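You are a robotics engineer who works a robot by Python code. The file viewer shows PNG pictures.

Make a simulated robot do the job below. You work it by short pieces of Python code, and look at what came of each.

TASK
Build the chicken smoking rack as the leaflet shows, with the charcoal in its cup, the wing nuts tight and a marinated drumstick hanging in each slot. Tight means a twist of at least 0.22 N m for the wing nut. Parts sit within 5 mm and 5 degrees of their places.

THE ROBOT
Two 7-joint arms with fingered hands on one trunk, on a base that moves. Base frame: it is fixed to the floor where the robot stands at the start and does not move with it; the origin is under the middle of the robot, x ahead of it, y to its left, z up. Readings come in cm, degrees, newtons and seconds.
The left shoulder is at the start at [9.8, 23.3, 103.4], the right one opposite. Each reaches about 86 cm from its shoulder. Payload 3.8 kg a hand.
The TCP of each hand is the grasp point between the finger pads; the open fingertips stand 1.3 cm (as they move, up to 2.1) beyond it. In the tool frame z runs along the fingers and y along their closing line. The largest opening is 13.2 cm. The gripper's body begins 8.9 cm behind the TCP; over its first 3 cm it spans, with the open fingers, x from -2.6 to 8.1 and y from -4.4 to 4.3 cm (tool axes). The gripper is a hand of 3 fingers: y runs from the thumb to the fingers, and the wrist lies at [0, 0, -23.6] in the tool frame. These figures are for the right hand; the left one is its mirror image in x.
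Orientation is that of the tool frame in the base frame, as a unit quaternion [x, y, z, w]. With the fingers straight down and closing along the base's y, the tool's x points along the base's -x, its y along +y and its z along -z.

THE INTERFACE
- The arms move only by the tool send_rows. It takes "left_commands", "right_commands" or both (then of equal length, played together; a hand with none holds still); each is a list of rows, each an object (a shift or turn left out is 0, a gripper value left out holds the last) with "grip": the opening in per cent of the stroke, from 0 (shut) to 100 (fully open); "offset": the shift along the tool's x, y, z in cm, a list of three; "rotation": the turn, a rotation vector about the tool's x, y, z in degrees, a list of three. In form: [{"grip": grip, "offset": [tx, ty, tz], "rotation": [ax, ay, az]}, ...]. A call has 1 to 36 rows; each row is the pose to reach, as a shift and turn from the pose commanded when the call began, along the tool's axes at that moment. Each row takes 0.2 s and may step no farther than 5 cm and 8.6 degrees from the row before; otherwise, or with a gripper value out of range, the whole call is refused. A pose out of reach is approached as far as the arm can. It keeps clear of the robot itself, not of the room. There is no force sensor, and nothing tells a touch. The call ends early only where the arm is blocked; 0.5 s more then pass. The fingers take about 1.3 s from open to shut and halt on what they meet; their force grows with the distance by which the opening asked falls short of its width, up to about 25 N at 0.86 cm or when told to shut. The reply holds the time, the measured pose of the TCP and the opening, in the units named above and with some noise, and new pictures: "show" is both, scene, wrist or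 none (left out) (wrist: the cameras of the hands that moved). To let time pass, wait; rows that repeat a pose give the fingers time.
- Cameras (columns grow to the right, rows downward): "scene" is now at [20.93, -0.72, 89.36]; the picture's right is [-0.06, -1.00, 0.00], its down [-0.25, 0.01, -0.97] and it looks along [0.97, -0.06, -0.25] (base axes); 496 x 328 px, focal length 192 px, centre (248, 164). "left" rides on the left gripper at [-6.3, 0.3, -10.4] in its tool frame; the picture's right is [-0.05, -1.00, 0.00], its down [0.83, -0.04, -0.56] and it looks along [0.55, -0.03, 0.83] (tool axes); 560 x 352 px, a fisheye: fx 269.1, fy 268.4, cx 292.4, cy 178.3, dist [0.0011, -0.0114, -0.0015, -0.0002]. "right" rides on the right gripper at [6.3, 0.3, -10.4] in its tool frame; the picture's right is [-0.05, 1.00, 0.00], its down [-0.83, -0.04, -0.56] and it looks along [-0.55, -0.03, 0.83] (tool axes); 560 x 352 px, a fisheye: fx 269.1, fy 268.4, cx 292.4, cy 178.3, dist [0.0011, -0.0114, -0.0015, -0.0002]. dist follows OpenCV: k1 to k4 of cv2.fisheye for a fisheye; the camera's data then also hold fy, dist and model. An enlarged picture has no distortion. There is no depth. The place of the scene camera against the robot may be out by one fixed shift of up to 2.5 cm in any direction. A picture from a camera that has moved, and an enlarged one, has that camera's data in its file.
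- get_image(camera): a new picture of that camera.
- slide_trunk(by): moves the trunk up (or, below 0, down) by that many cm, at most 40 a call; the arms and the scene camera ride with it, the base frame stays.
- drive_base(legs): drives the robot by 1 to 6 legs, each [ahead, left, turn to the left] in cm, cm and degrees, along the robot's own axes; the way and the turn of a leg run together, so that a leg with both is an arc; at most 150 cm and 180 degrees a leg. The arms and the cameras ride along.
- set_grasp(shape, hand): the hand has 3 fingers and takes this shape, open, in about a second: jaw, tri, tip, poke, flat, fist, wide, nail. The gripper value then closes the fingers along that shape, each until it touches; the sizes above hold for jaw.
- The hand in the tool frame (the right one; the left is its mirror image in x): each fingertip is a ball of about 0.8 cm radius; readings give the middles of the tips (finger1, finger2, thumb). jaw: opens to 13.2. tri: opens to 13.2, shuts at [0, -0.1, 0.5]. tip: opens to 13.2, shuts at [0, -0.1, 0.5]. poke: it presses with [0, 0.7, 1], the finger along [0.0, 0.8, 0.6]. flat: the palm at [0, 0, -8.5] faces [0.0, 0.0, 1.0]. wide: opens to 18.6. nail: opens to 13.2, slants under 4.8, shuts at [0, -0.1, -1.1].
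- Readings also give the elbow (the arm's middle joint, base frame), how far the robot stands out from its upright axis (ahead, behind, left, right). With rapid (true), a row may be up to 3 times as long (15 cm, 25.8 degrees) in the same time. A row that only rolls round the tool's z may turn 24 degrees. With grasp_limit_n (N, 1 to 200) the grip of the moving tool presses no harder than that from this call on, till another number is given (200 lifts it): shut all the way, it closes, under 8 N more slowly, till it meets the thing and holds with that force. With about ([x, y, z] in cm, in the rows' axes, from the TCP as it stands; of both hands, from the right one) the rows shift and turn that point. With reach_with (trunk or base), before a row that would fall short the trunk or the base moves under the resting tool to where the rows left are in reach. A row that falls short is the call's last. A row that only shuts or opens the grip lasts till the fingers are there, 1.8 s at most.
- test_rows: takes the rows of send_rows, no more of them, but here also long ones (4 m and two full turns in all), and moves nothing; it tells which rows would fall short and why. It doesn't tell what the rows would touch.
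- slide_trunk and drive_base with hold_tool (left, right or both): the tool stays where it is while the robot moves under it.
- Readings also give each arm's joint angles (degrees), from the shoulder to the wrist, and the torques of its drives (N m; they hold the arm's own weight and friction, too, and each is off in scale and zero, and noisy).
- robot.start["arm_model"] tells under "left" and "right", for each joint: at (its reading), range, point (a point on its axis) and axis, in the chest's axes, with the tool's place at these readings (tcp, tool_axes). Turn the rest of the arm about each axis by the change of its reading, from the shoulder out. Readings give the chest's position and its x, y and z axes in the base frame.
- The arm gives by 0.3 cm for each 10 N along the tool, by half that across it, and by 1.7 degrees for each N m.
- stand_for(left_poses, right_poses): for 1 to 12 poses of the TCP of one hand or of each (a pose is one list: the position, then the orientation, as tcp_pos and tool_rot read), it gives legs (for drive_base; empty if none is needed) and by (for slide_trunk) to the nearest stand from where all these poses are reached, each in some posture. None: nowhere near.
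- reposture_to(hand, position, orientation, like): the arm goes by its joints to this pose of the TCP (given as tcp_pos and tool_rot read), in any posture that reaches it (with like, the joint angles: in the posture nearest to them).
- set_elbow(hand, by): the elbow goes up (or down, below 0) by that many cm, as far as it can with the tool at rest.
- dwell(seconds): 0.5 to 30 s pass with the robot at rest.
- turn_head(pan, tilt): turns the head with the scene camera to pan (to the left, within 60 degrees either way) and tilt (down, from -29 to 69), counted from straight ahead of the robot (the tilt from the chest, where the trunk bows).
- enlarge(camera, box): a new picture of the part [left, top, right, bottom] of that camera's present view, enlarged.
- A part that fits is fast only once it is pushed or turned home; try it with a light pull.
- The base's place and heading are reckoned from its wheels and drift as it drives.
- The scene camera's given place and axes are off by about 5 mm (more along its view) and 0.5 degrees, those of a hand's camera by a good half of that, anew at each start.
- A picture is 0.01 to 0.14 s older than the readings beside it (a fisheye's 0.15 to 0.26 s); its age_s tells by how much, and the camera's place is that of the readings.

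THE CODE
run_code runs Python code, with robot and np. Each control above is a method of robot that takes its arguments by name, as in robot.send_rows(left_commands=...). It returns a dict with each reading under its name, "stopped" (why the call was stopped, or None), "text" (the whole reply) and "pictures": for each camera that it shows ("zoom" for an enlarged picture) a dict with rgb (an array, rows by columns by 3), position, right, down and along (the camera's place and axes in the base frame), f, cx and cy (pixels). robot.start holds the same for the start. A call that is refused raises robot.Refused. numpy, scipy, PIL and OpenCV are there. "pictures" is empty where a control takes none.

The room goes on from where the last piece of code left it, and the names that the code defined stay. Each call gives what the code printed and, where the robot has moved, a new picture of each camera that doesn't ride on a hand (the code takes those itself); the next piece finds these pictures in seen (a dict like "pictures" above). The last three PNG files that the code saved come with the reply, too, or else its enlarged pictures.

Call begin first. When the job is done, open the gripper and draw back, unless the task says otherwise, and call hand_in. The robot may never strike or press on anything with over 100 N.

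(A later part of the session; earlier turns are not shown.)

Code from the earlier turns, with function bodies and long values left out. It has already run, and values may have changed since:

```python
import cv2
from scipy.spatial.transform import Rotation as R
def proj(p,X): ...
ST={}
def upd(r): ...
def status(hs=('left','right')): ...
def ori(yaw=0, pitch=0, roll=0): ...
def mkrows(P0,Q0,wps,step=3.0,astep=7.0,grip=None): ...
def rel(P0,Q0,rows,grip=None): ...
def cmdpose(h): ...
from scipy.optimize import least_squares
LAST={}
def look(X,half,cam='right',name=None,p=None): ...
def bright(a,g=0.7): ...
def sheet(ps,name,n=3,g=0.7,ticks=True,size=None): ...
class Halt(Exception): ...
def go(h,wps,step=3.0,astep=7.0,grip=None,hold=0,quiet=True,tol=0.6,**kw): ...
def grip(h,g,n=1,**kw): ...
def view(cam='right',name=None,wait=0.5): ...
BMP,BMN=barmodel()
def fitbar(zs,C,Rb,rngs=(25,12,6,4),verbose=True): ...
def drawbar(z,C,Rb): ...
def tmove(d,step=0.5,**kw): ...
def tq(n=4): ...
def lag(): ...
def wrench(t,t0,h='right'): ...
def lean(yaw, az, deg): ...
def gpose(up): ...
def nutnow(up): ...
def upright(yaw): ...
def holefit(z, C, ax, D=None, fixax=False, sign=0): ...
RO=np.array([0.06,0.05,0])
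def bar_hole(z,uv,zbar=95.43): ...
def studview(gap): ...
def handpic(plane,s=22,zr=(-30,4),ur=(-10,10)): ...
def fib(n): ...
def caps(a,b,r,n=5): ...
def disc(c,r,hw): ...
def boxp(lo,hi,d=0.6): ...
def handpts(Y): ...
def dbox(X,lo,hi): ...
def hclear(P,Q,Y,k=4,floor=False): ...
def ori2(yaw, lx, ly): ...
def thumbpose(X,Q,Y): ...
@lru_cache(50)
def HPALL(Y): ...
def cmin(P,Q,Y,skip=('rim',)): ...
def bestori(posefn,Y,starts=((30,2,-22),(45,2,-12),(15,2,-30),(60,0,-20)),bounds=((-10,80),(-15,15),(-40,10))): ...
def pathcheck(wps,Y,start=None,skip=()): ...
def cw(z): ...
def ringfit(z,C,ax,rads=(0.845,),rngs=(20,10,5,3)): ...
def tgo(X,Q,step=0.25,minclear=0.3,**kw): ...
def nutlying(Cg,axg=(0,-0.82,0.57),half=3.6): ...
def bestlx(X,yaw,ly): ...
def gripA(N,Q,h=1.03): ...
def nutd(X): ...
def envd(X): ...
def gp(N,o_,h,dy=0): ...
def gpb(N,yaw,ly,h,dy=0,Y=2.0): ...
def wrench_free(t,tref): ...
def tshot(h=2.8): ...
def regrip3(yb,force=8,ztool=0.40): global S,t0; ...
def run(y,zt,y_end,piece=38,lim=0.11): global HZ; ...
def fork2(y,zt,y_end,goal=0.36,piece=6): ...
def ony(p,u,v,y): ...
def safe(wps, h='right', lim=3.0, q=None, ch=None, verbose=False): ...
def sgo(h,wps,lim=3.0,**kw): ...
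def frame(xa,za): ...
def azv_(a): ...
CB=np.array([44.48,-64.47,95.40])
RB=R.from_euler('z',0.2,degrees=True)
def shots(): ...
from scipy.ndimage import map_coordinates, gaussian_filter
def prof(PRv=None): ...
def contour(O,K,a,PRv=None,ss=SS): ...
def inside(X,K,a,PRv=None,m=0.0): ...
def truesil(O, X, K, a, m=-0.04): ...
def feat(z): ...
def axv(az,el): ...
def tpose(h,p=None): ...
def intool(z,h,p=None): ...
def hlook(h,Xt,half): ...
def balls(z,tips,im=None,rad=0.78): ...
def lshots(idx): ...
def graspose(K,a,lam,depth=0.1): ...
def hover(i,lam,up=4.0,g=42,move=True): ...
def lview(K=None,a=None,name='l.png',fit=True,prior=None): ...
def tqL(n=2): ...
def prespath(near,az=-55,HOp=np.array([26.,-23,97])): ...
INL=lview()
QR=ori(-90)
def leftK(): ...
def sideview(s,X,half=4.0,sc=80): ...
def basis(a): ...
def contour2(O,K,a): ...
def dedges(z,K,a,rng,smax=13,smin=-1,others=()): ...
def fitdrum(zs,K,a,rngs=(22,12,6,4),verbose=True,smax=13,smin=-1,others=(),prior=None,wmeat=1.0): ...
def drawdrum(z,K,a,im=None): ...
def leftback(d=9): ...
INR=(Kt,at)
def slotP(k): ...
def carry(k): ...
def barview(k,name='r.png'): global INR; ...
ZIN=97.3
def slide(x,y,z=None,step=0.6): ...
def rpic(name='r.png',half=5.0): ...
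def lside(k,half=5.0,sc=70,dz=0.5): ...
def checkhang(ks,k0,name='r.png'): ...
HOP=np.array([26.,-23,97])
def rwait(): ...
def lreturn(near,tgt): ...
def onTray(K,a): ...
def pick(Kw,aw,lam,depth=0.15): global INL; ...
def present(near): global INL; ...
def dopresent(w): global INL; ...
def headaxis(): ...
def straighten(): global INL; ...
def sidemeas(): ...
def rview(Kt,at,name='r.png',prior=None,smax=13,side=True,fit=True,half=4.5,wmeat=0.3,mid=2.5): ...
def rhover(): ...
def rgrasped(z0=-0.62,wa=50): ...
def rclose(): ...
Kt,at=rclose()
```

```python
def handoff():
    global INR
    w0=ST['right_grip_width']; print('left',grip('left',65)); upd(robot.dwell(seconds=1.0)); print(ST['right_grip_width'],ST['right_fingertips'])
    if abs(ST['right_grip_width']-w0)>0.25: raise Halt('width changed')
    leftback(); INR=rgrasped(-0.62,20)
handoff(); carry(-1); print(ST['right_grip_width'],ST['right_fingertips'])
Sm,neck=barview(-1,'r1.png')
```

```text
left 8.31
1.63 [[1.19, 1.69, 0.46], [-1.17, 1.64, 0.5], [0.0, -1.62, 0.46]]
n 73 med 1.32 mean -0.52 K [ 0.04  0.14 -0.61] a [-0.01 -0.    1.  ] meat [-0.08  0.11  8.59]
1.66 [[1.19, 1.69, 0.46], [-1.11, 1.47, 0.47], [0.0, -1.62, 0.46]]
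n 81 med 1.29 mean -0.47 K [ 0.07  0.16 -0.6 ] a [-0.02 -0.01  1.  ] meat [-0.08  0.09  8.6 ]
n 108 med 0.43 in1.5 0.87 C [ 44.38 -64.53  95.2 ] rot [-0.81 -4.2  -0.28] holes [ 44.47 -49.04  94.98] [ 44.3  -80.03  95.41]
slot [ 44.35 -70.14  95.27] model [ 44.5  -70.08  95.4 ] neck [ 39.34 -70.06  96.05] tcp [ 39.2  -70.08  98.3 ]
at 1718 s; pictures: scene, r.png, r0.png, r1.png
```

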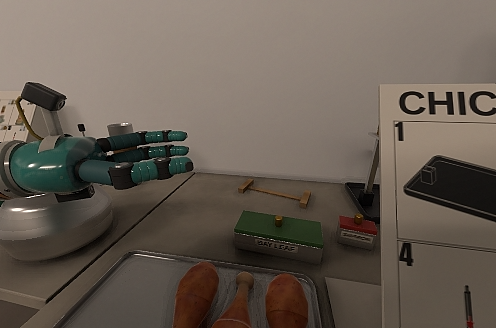

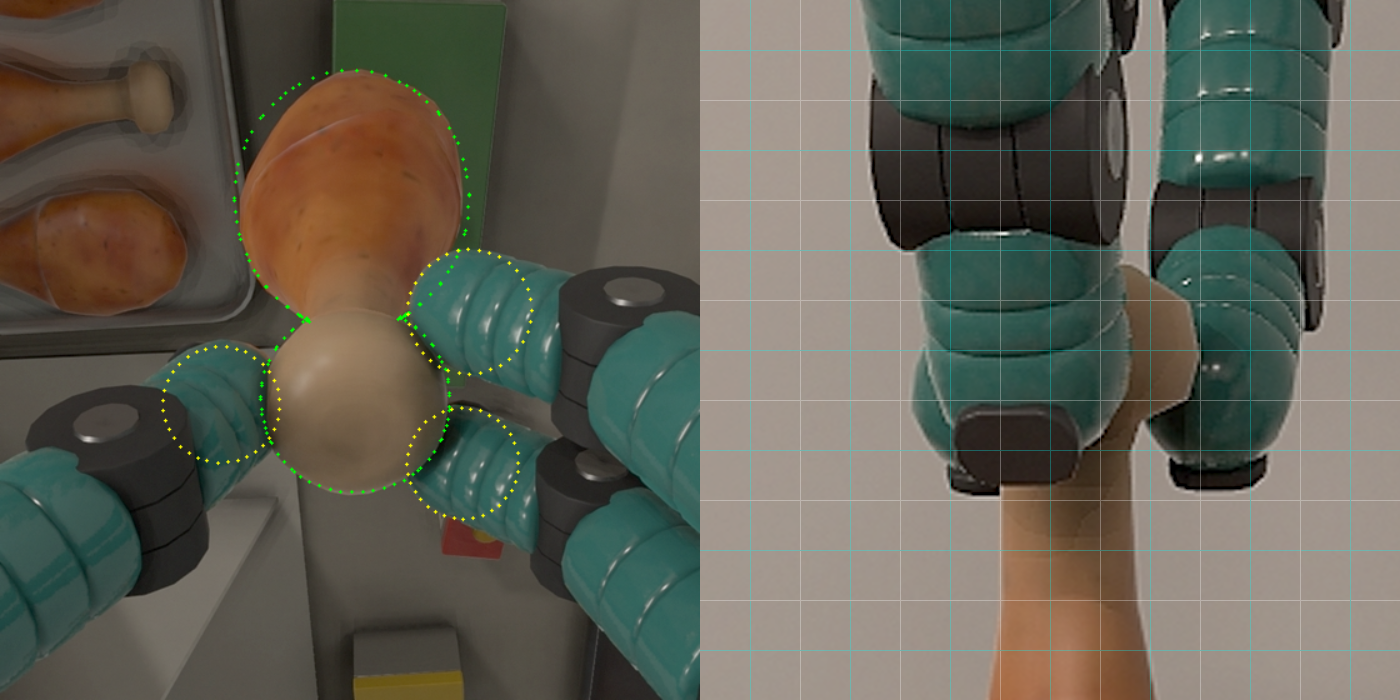

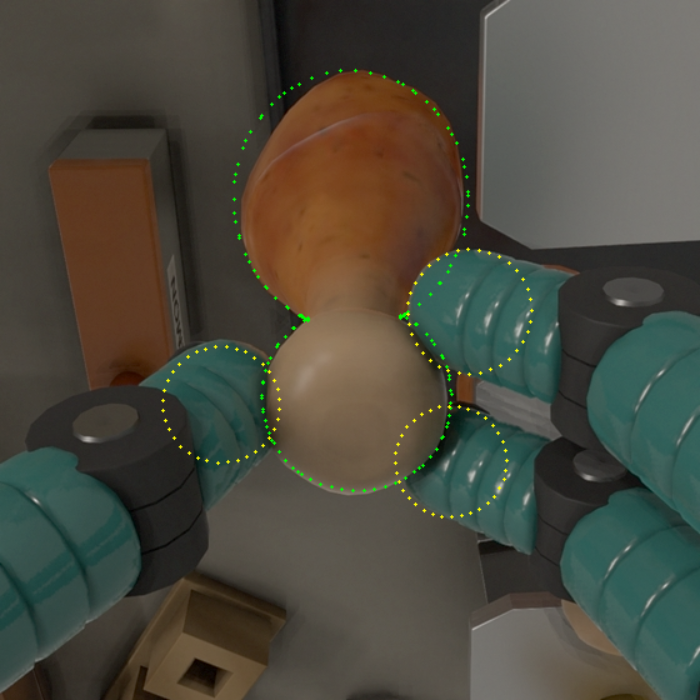

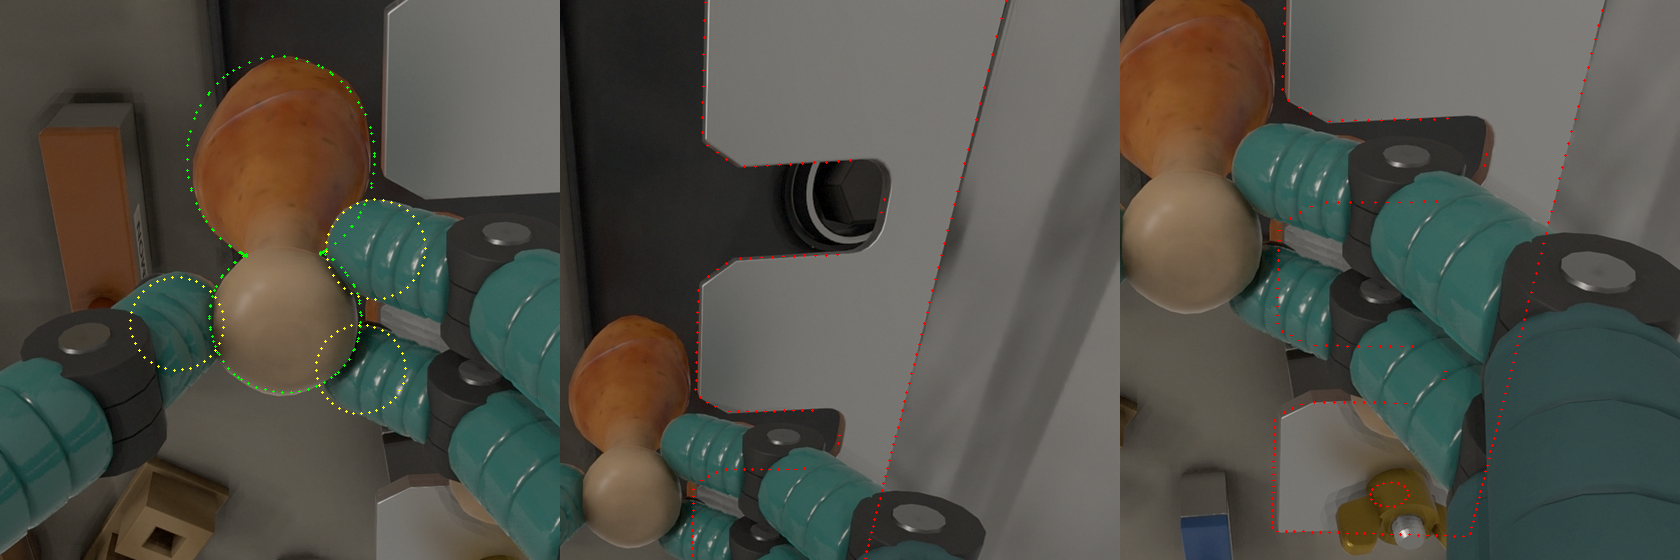

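```python
def insert(k,xe=44.42,dy=0.0):
    yk=slotP(k)[1]+dy
    slide(39.6,yk); za=rpic()
    slide(42.3,yk); zb=rpic(); w0=ST['right_grip_width']
    slide(43.9,yk); slide(xe,yk,step=0.3); zc=rpic(); print(w0,ST['right_grip_width'],ST['right_fingertips'])
    sheet([za,zb,zc],'r.png',3,0.7); return yk
yk=insert(-1)
```

```text
1.66 1.66 [[1.19, 1.69, 0.46], [-1.11, 1.47, 0.47], [0.0, -1.62, 0.46]]
at 1724 s; pictures: scene, r.png
```

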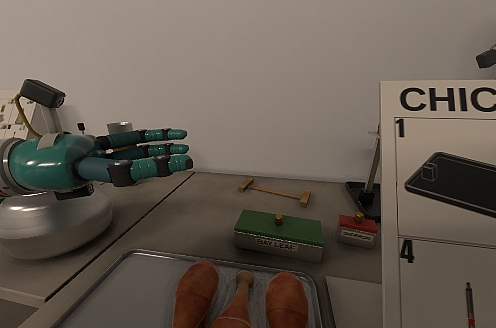

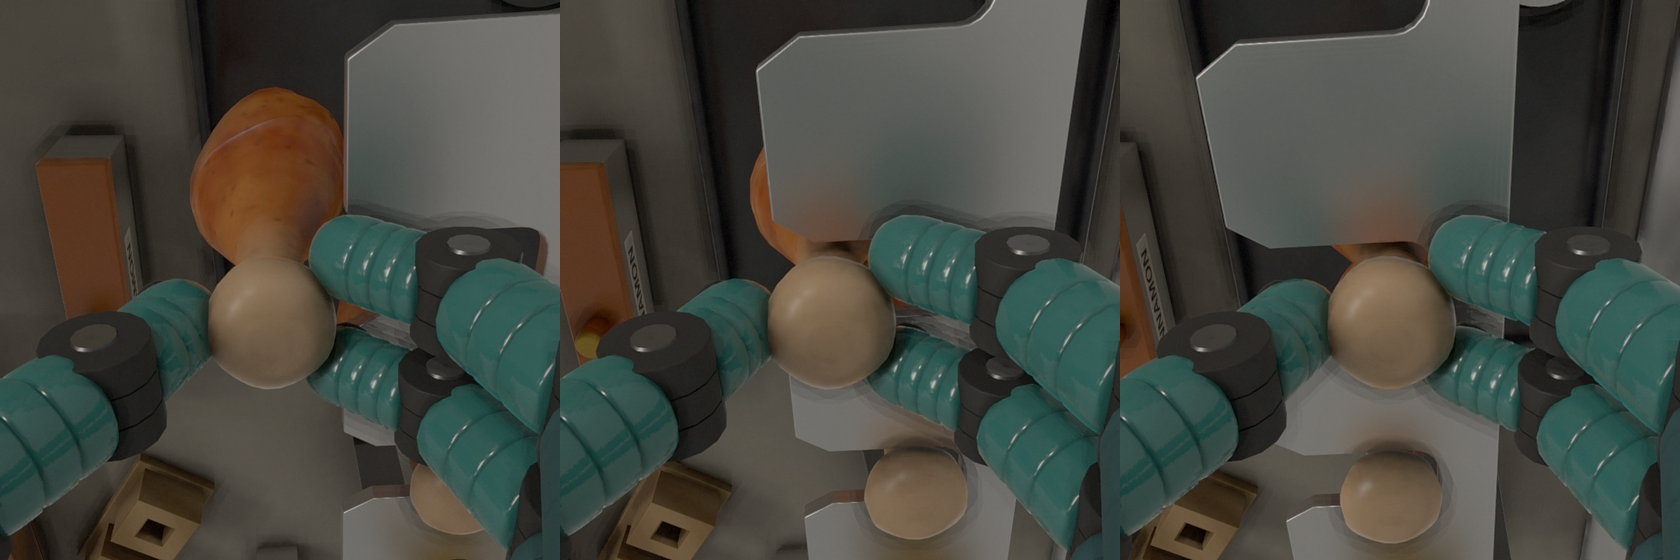

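```python
def release(k,xe=44.42,dy=0.0):
    yk=slotP(k)[1]+dy; t0=tq(2)
    for dz in (0.2,0.33):
        slide(xe,yk,ZIN-dz); f=wrench(tq(2),t0); print(dz,f,ST['right_grip_width'])
        if f[2]<-2.0: break
    grip('right',0,grasp_limit_n=2); print(grip('right',22)); upd(robot.dwell(seconds=1))
    P,_=cmdpose('right'); go('right',[(P+[0,0,2.5],QR)],step=0.8); grip('right',100,grasp_limit_n=200)
def knobfit(z,K0):
    # knob only, seen from above; its height on the bar is known
    ss=np.linspace(0.05,1.3,26); f,_=prof(); th=np.linspace(0,2*np.pi,72,endpoint=False)
    B=np.stack([f(ss)[:,None]*np.cos(th),f(ss)[:,None]*np.sin(th),-ss[:,None]+0*th],-1).reshape(-1,3)
    ph=np.linspace(0,2*np.pi,48,endpoint=False); n=np.stack([np.cos(ph),np.sin(ph)],1); K=np.array(K0,float); feat(z); ft=z['ft']
    for rng in (24,12,6):
        j=(proj(z,K+B)@n.T).argmax(0); X=B[j]; uv=proj(z,K+X); t=np.arange(-rng-3,rng+3.01,0.5); pts=uv[:,None]+t[None,:,None]*n[:,None]
        v=map_coordinates(ft,[pts[...,1]-.5,pts[...,0]-.5],order=1,mode='nearest'); g=v[:,:-12]-v[:,12:]+2*(v[:,4:-8]-v[:,8:-4]); jj=g.argmax(1); i=np.arange(len(jj))
        ok=(g[i,jj]>0.1)&(v[i,jj]<0.24); e=uv+t[6:-6][jj][:,None]*n
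        s=least_squares(lambda x:(np.sum((proj(z,K+[x[0],x[1],0]+X)-e)*n,1)+x[2])[ok],np.zeros(3),loss='cauchy',f_scale=max(1.5,rng/5)); K=K+[s.x[0],s.x[1],0]
    im=bright(z['rgb'],0.7).copy()
    for u,v in proj(z,K+X): cv2.circle(im,(int(u),int(v)),1,(0,255,0),-1)
    return K,ok.sum(),np.median(np.abs(s.fun)),im
def checkknobs(ks,k0,name='r.png'):
    S=slotP(k0); sgo('right',[(S+[-0.5,-5.0,7.0],QR)],hold=1); view('right')
    zs=[cw(look(S+[-0.5,dy,0],5.5)) for dy in (3,-3)]; C,Rb=fitbar(zs,CB,RB,rngs=(12,7,4,3)); ims=[]
    for k in ks:
        z=cw(look(slotP(k)+[0,0,0.5],4.0)); Sm=C+Rb.apply([0,5.61*k,0]); K,n,m,im=knobfit(z,Sm+[0,0,1.45]); print('slot',k,'knob from place',(K-Sm)[:2],n,round(m,2))
        for u,v in proj(z,C+Rb.apply(BMP)):
            if abs(u)<3000 and abs(v)<3000: cv2.circle(im,(int(u),int(v)),1,(255,0,0),-1)
        ims.append(im)
    sheet(ims,name,len(ims),1.0)
release(-1); checkknobs([-1,-2],-1)
```

```text
0.2 [ 0.26 -0.14 -0.27 -0.01] 1.66
0.33 [ 0.14 -0.19 -0.2  -0.06] 1.66
2.79
n 195 med 0.32 in1.5 0.9 C [ 44.46 -64.49  95.45] rot [-0.13 -3.41  0.15] holes [ 44.42 -48.99  95.41] [ 44.5  -79.98  95.48]
slot -1 knob from place [0.   0.07] 38 1.0
slot -2 knob from place [-0.29  0.  ] 39 0.77
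at 1735 s; pictures: scene, r.png
```

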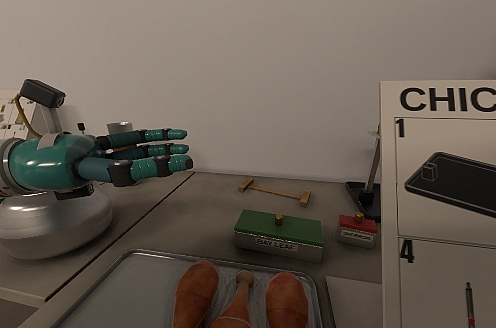

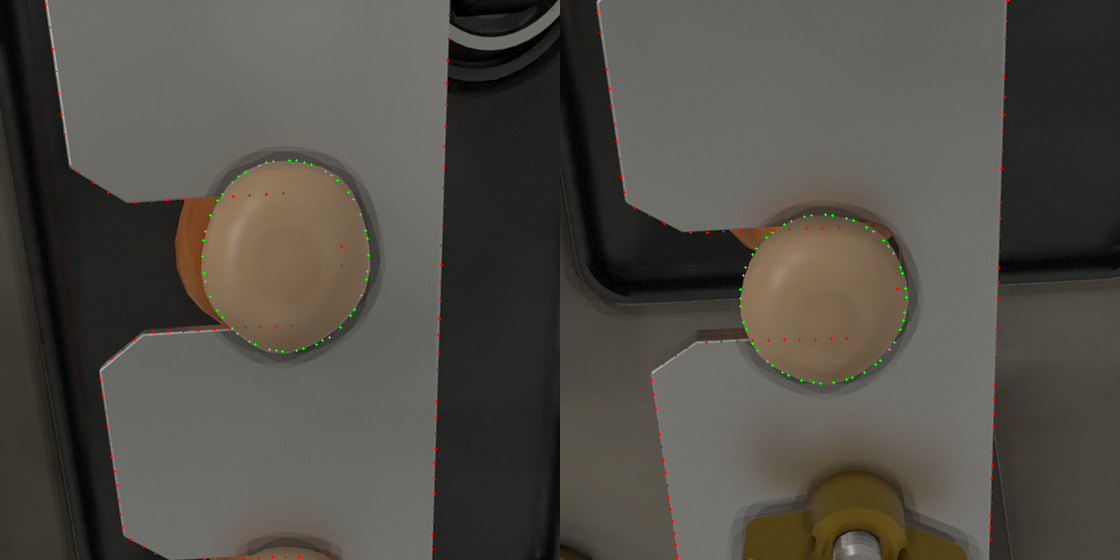

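```python
zs=[]
for P in [(48,-62,103),(38,-62,103)]:
    sgo('right',[(P,QR)],hold=1); view('right'); zs+=[cw(look((44,P[1]+dy,95.4),5.5)) for dy in (5,0)]
for j in (0,2): fitbar(zs[j:j+2],CB,RB,rngs=(10,6,4,3))
C,Rb=fitbar(zs,CB,RB,rngs=(10,6,4)); sheet([drawbar(z,CB,RB) for z in zs],'s.png',4,1.0,size=400)
rwait(); lreturn(0,(15.5,-19)); status(['left'])
Kw,aw=hover(2,4)
```

```text
n 120 med 0.25 in1.5 1.0 C [ 44.45 -64.49  95.18] rot [0.08 2.3  0.18] holes [ 44.4  -48.99  95.2 ] [ 44.5  -79.99  95.16]
n 157 med 0.35 in1.5 1.0 C [ 44.47 -64.48  95.37] rot [-0.06 -1.49  0.11] holes [ 44.44 -48.98  95.36] [ 44.5  -79.98  95.39]
n 276 med 0.36 in1.5 0.91 C [ 44.46 -64.47  95.39] rot [ 0.14 -1.46  0.19] holes [ 44.41 -48.97  95.42] [ 44.51 -79.97  95.35]
t 1745.0 base [-23.76 -34.94] 25.1 chest [-24.26 -35.32 117.35] trunk [-46.8, 1.3]
left [ 15.31 -18.96  95.93] x [-0.99 -0.   -0.14] y [-0.  1.  0.] z [ 0.14  0.01 -0.99] w 5.59 jaw
   q [101.8, 36.0, -79.3, 103.8, -92.3, 80.4, -25.5] elbow [ -3.91   5.97 122.3 ] tq [14.9, 3.43, 6.97, -0.33, -0.25, -0.12, 0.11]
n 181 med 0.72 mean -0.43 K [9.15 0.02 4.29] a [-1. -0.  0.] meat [-0.05 -0.01  4.32]
in commanded terms: meat [ 15.52 -19.01  80.6 ] a [0.99 0.   0.11] shift [-0.01 -0.    0.05]
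at 1747 s; pictures: scene, s.png, l.png
```

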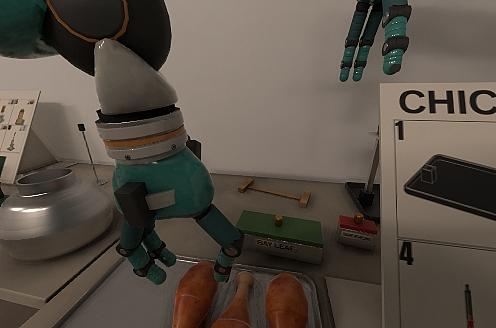

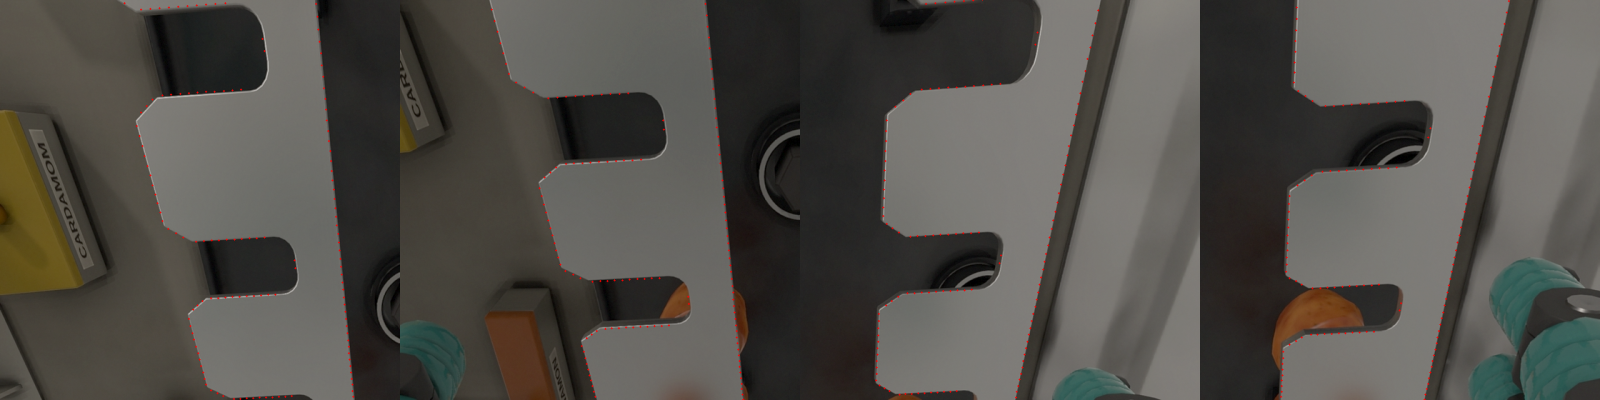

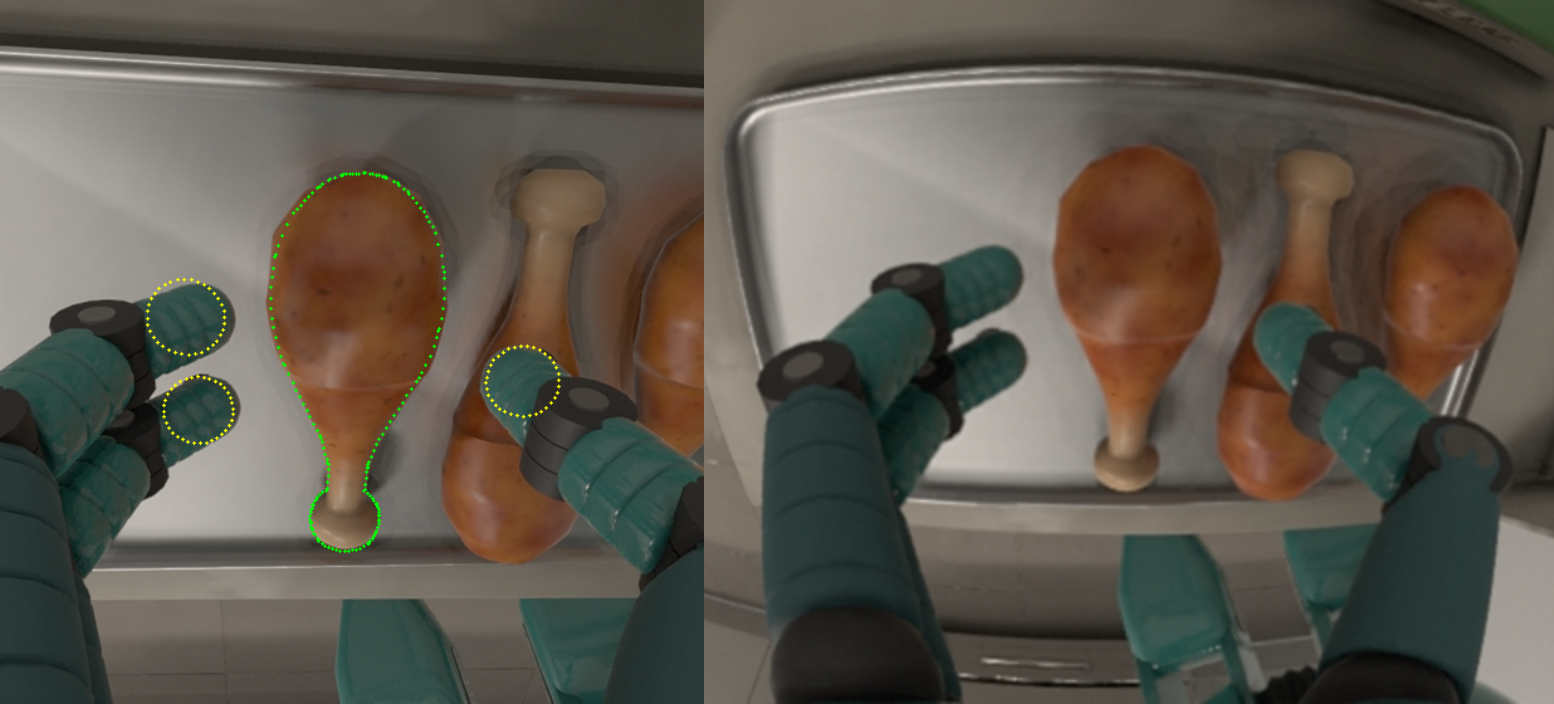

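```python
pick(Kw,aw,4)
```

```text
left at [ 15.26 -18.76  80.74] err [-0.17  0.23 -0.17] ang [ 0.01 -0.07 -0.03] w 5.6
force [-0.14  0.14  0.1   0.02]
n 187 med 0.98 mean 0.07 K [ 9.11 -0.07  0.3 ] a [-1.  0.  0.] meat [-0.09 -0.03  0.31]
w 4.6
4.34 [[-1.19, 2.58, 0.44], [1.2, 2.53, 0.51], [-0.04, -3.3, 0.44]]
n 182 med 0.51 mean 0.06 K [ 9.19 -0.32  0.5 ] a [-1.    0.01 -0.01] meat [-0.01 -0.18  0.45]
4.33
at 1756 s; pictures: scene, l0.png, l.png
```

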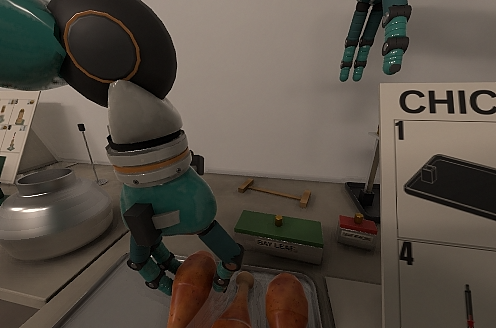

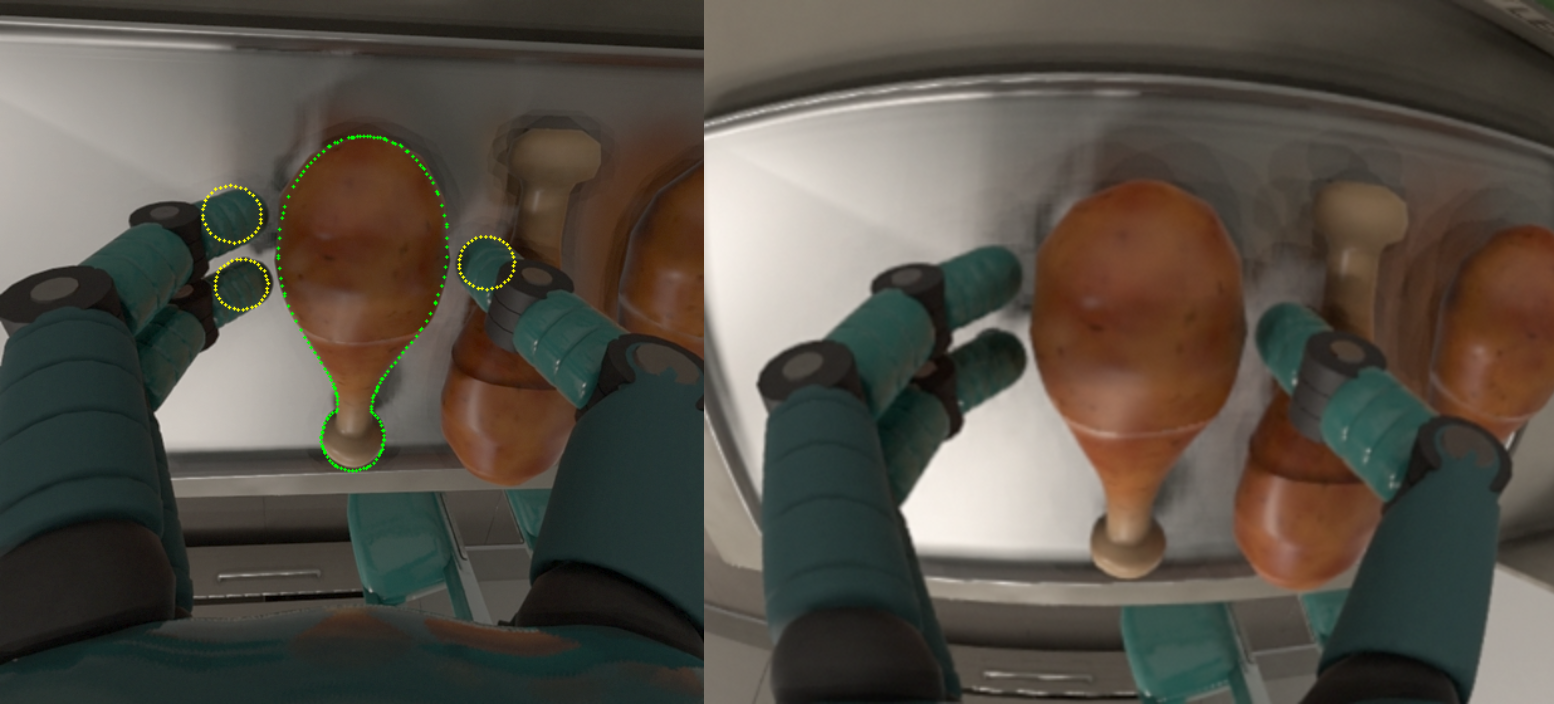

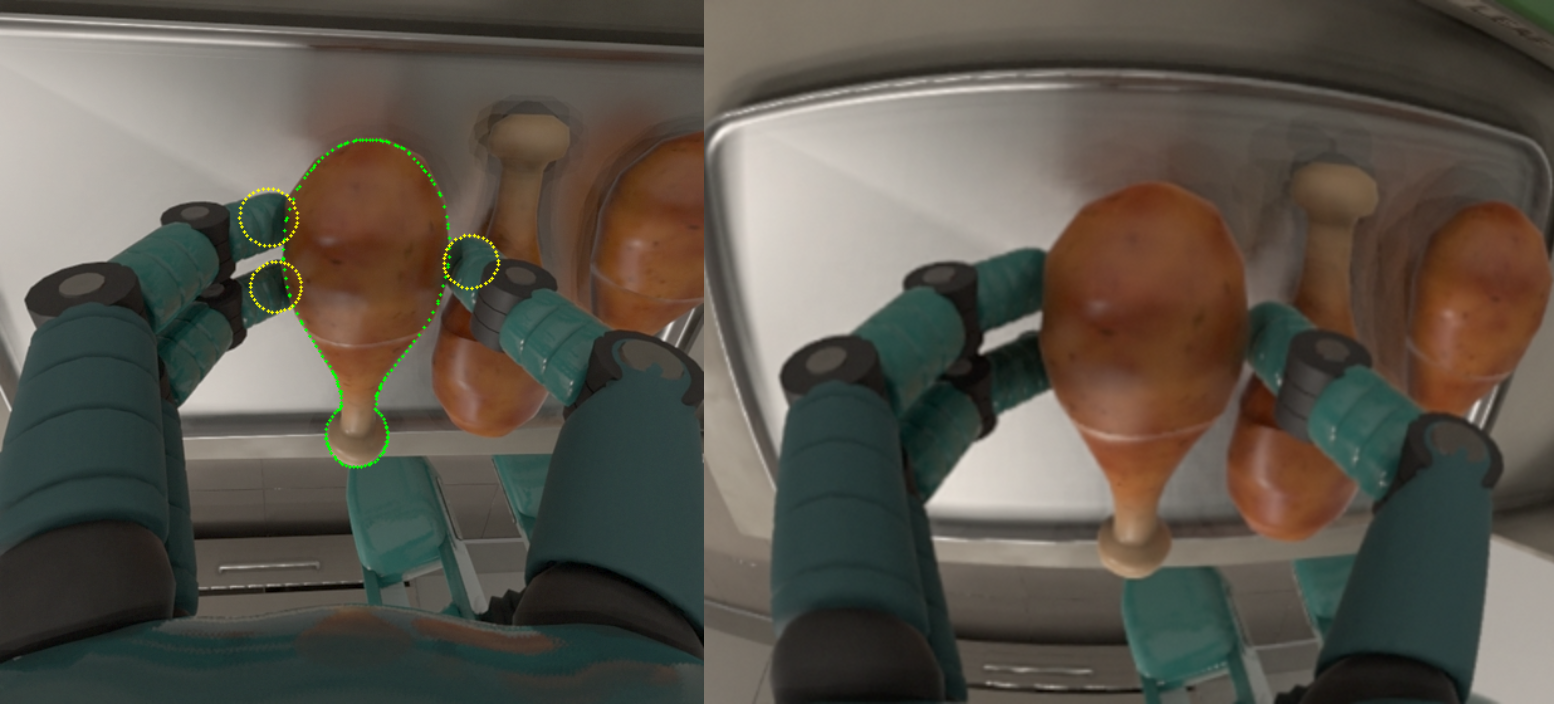

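```python
def prespath(near,az=-60,HOp=HOP):
    P0,Q0=cmdpose('left'); up=np.array([P0[0],max(P0[1],-10 if near else -13.6),95.]); w=[(P0-6*Q0.apply([0,0,1.]),Q0),(up,ori(0,8))]
    for f in (0.25,0.5,0.75,1.0):
        w.append((up+(HOp-up)*f,ori(az*f,8+82*f,(180*f*near))))
    return w
def present(near):
    w=prespath(near); Qf=w[-1][1]; al=INL[1].copy(); al[2]=0; a=Qf.apply(al/np.linalg.norm(al)); fix=R.align_vectors([[0,0,-1.]],[a])[0]; print('tilt fix',np.degrees(fix.as_rotvec()))
    assert np.degrees(fix.magnitude())<6
    w[-1]=(w[-1][0],fix*Qf); safe(w,'left',lim=0.5)
    P0,Q0=cmdpose('left'); t=robot.test_rows(left_commands=rel(P0,Q0,mkrows(P0,Q0,w,5,12),None)); print(t['text'][:60])
    assert t['text'].startswith('every row')
    return w
dopresent(present(1))
```

```text
tilt fix [ 0.42 -0.72  0.  ]
every row is in reach
left fingertips at the last pose, as n
left at [15.03 -9.72 94.88] err [-0.19  0.28 -0.12] ang [ 0.15  0.05 -0.12] w 4.32
left at [ 17.7  -13.24  95.25] err [-0.21  0.01 -0.25] ang [ 0.05  0.16 -0.05] w 4.3
[90.7, 51.8, -75.1, 117.4, -112.6, 65.6, 4.8] [-10.53  13.81 118.84] 4.3
left at [ 20.46 -16.33  95.7 ] err [-0.15  0.17 -0.3 ] ang [-0.17 -0.09  0.29] w 4.3
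[73.1, 52.5, -64.4, 119.7, -128.5, 48.2, 35.3] [-14.59  15.08 111.13] 4.3
left at [ 23.13 -19.57  96.32] err [-0.17  0.18 -0.18] ang [-0.18  0.26 -0.13] w 4.25
[61.1, 47.9, -58.1, 108.3, -106.5, 22.4, 38.0] [-16.1   14.25 104.81] 4.25
[50.6, 27.5, -40.8, 82.8, -51.0, 40.0, 7.9] [-14.8    6.15  95.79] 4.22
n 175 med 1.03 mean 0.02 K [ 9.16 -0.25  0.68] a [-1.    0.02 -0.04] meat [-0.03 -0.07  0.31]
knob [ 26.34 -23.51 106.01] [-0.02  0.04 -1.  ]
at 1766 s; pictures: scene, l.png, s.png
```

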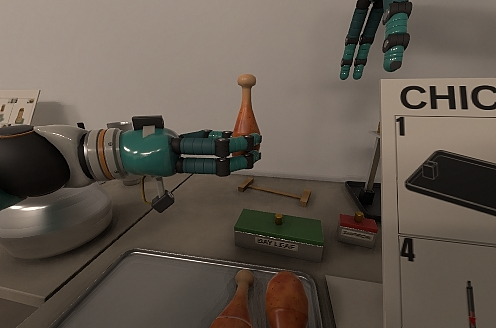

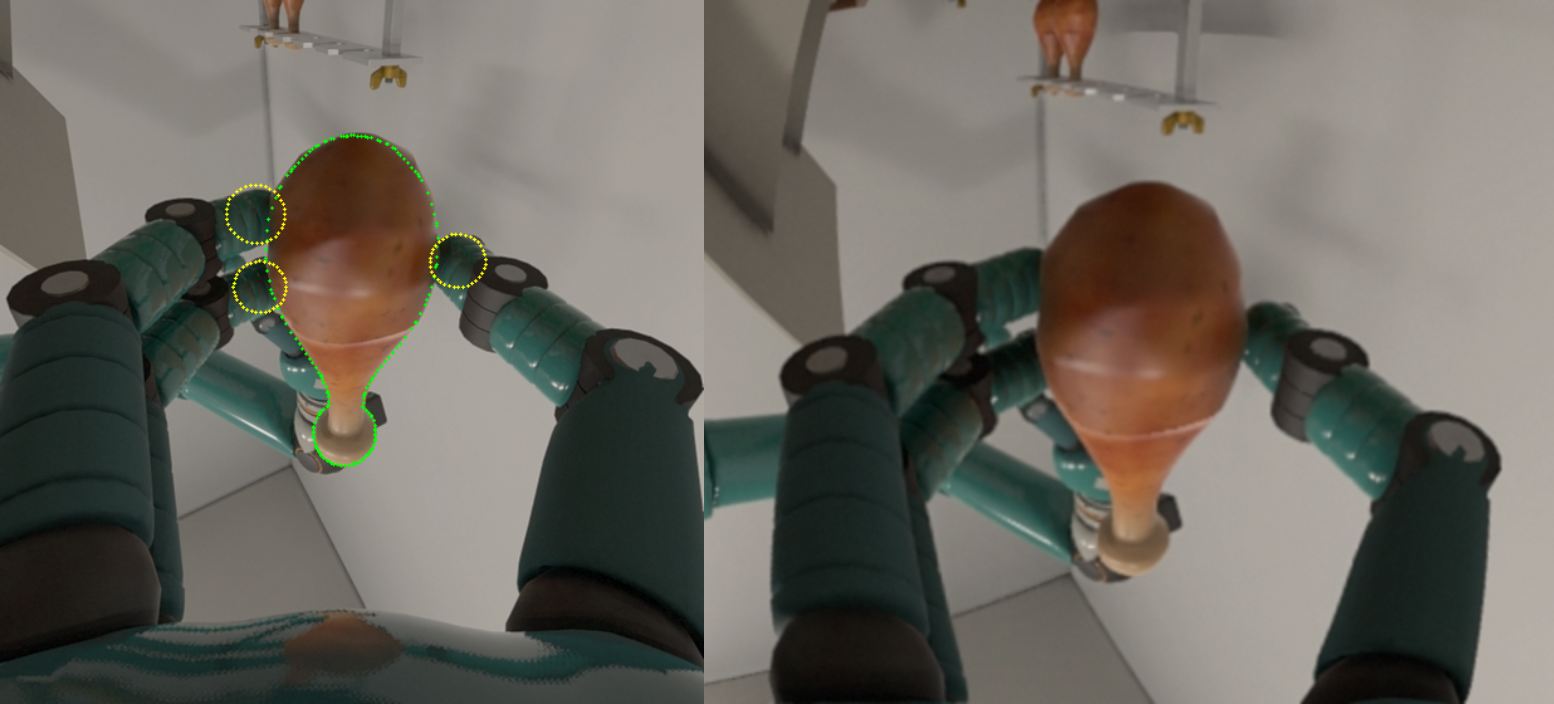

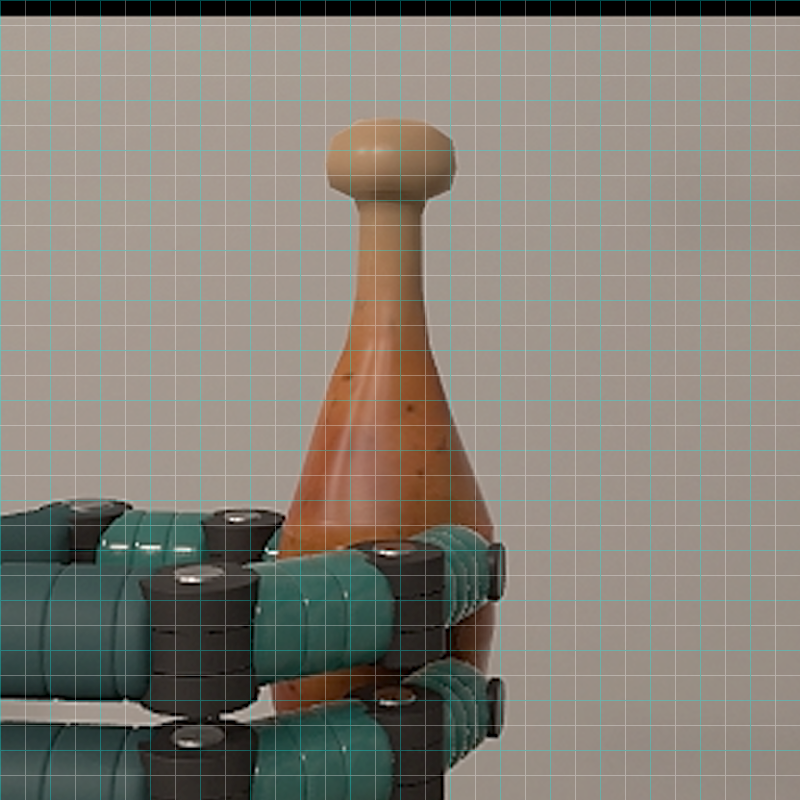

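```python
def sidemeas():
    s=LAST['side']; X=LAST['sideX']; half=3.5; sc=100
    d=X-s['position']; d[2]=0; d/=np.linalg.norm(d); rt=np.array([d[1],-d[0],0]); n=700; t=(np.arange(n)+.5)/sc-half
    uv=proj(s,X+t[None,:,None]*rt-t[:,None,None]*np.array([0,0,1.])).astype(np.float32)
    c=gaussian_filter(cv2.remap(s['rgb'],uv[...,0]-.5,uv[...,1]-.5,cv2.INTER_CUBIC).astype(float),(1,1,0))
    ft=(c[...,0]-c[...,2])/(c.sum(-1)+30); wall=np.median(ft[400:,:40]); kn=(ft>wall+0.05)&(c.mean(-1)>55)
    top=np.nonzero(kn.sum(1)>50)[0][0]; cols=np.nonzero(kn[top+70:top+110].mean(0)>0.5)[0]; kc=(cols[0]+cols[-1])/2
    dk=(c.max(-1)<62)&(np.abs(c[...,1]-c[...,0])<7); dk[top:]=False
    nl,lab,stt,cen=cv2.connectedComponentsWithStats(cv2.morphologyEx(dk.astype(np.uint8),cv2.MORPH_OPEN,np.ones((7,25),np.uint8)))
    b=[(stt[i,0]+stt[i,2]/2,stt[i,1]+stt[i,3],stt[i,2]) for i in range(1,nl) if stt[i,2]>60]; print('knob top',top,'centre',kc,'nails',b)
    return top,kc,b
def rhover(PG):
    PG=np.array(PG,float); sgo('right',[((32,-34,112),QR),(PG+[0,0,6.5],QR),(PG+[0,0,3.1],QR)],grip=35,hold=1); at=np.array([0,0,1.])
    Kt,at=rview(np.array([0.05,0.12,2.48]),at,prior=lambda K,a:np.r_[60*(K[2]-2.48),100*(a-at)]); sidemeas(); return Kt,at
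Kt,at=rhover((25.95,-23.15,105.17))
```

```text
n 75 med 0.93 mean -0.78 K [0.01 0.1  2.45] a [-0.01  0.    1.  ] meat [-0.04  0.1  11.65]
knob top 274 centre 365.5 nails [(np.float64(282.0), np.int32(118), np.int32(144)), (np.float64(532.0), np.int32(205), np.int32(88)), (np.float64(316.5), np.int32(210), np.int32(87))]
at 1769 s; pictures: scene, r.png
```

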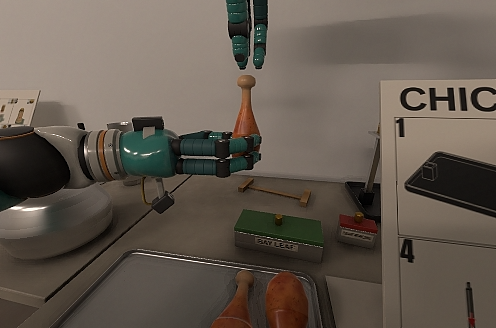

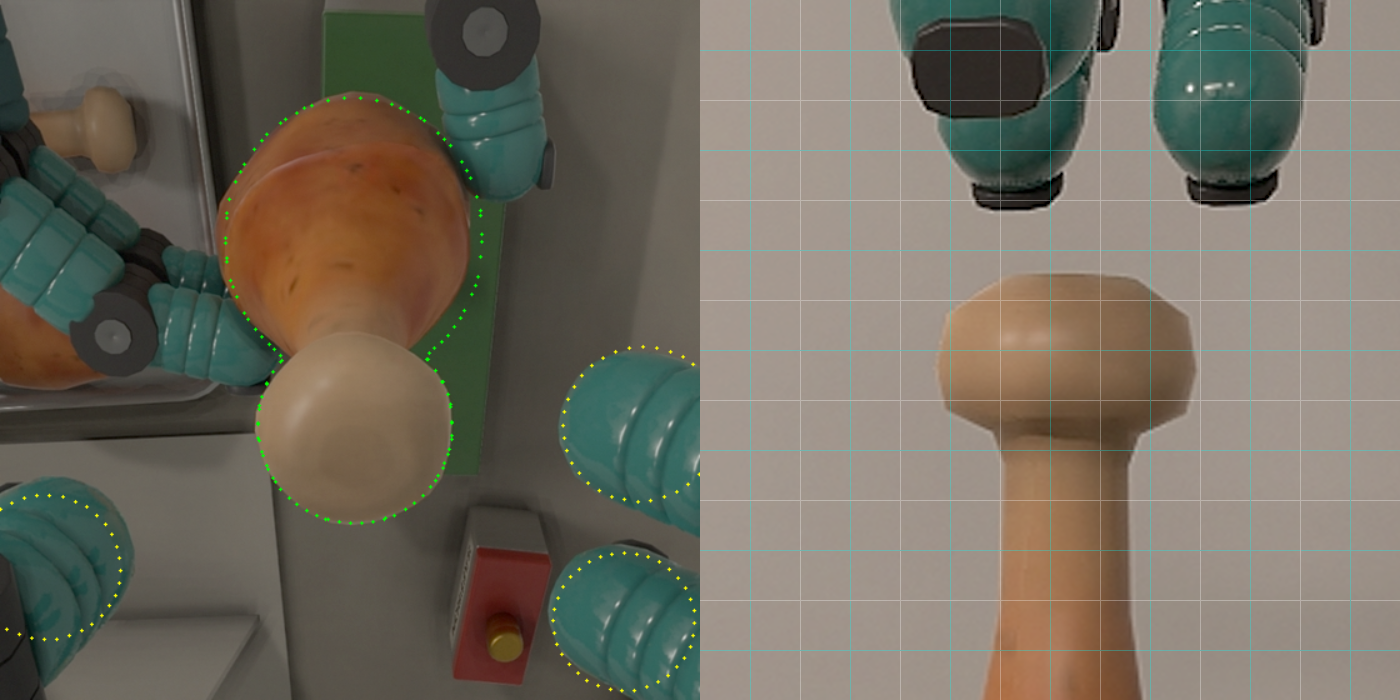

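```python
tmove([0.10,0.05,0.6]); tmove([0,0,2.38],step=0.7); upd(robot.dwell(seconds=0.5))
Kt,at=rclose()
```

```text
w 1.48
1.6 [[1.12, 1.42, 0.53], [-1.2, 1.68, 0.61], [0.0, -1.66, 0.43]] 4.18
n 69 med 0.78 mean -0.29 K [-0.13  0.18 -0.61] a [ 0.03 -0.06  1.  ] meat [ 0.18 -0.38  8.57]
at 1774 s; pictures: scene, r.png
```

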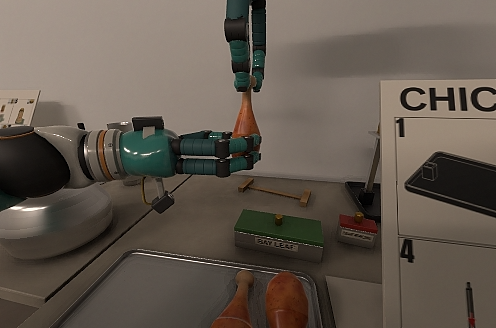

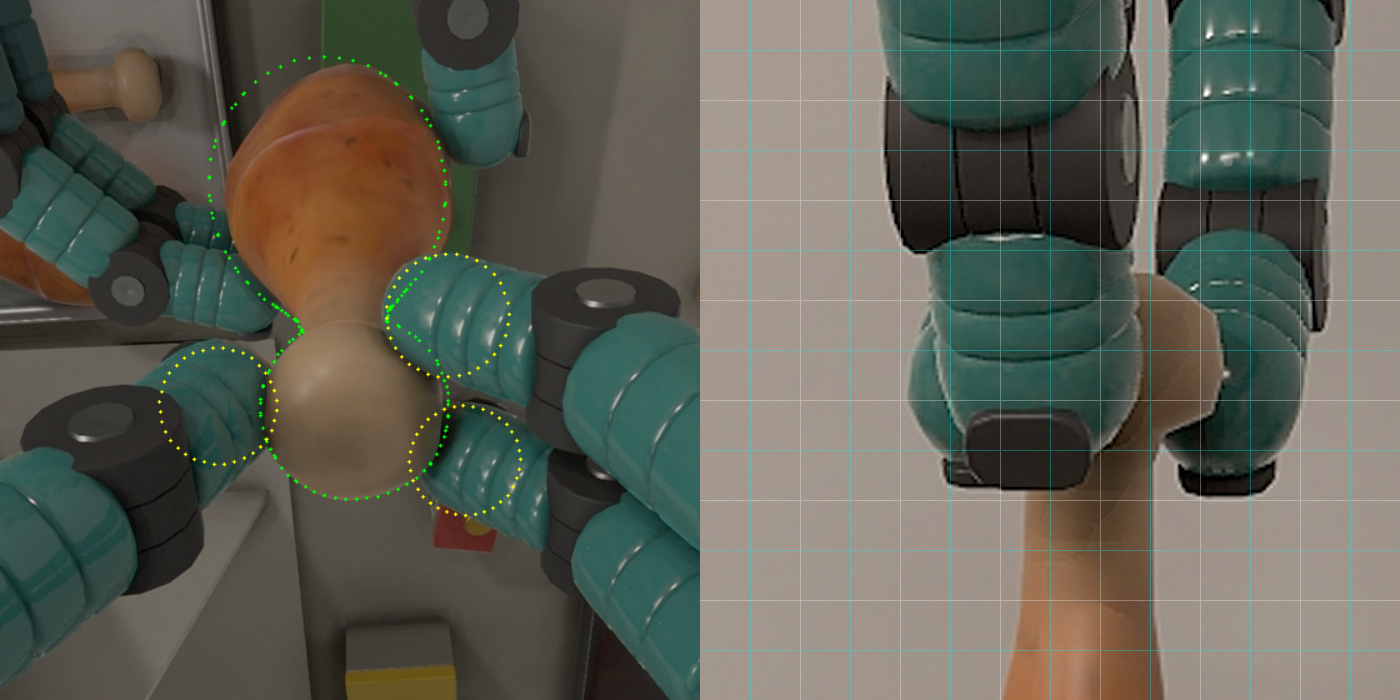

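```python
grip('right',25); tmove([-0.12,0,0]); Kt,at=rclose()
```

```text
w 1.72
1.7 [[1.18, 1.5, 0.54], [-1.14, 1.82, 0.49], [0.04, -1.57, 0.41]] 4.19
n 70 med 1.07 mean 0.4 K [ 0.01  0.23 -0.61] a [-0.01 -0.03  1.  ] meat [-0.04 -0.07  8.59]
at 1779 s; pictures: scene, r.png
```

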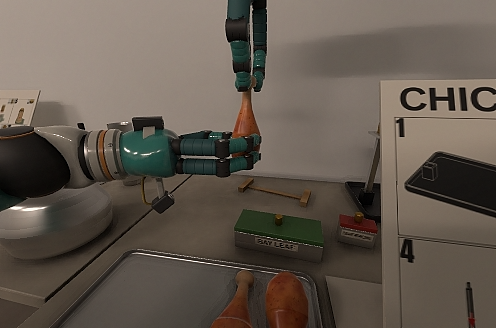

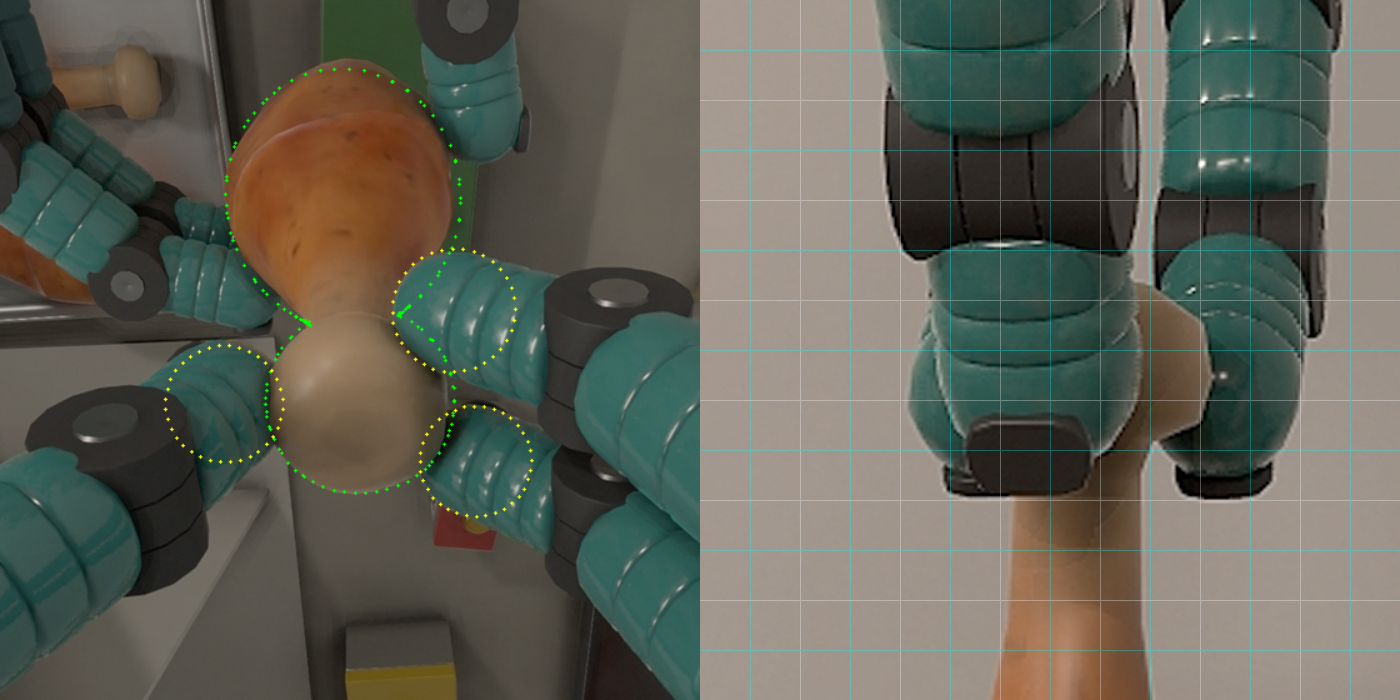

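```python
def barview(k,name='r1.png'):
    global INR
    INR=rview(*INR,prior=lambda K,a:np.r_[60*(K[2]-INR[0][2]),20*(a-[0,0,1])],mid=2.0,side=False,name='r0.png'); z0=LAST['rz']
    Pc,Qc=cmdpose('right'); S=slotP(k); zs=[cw(look(S+[-1,dy,0],5.5)) for dy in (3,-3)]
    neck=Pc+tpose('right')[1].apply(INR[0]+2.85*INR[1]); print('slot',S,'neck',neck,'tcp',Pc)
    sheet([balls(z0,np.array(ST['right_fingertips'])-RO,drawdrum(z0,*INR))]+[drawbar(z,CB,RB) for z in zs],name,3,1.0)
    return S,neck
handoff(); carry(0); print(ST['right_grip_width'],ST['right_fingertips'])
Sm,neck=barview(0)
```

```text
left 8.32
1.66 [[1.18, 1.5, 0.54], [-1.14, 1.82, 0.49], [0.04, -1.57, 0.41]]
n 91 med 1.61 mean -0.39 K [-0.06  0.24 -0.6 ] a [ 0.03 -0.05  1.  ] meat [ 0.25 -0.26  8.58]
1.64 [[1.18, 1.5, 0.54], [-1.21, 1.7, 0.44], [0.04, -1.57, 0.41]]
n 75 med 1.72 mean 0.6 K [-0.03  0.22 -0.59] a [-0.01 -0.04  1.  ] meat [-0.14 -0.13  8.6 ]
slot [ 44.48 -64.47  95.4 ] neck [ 39.32 -64.54  96.04] tcp [ 39.2  -64.47  98.3 ]
at 1791 s; pictures: scene, r.png, r0.png, r1.png
```

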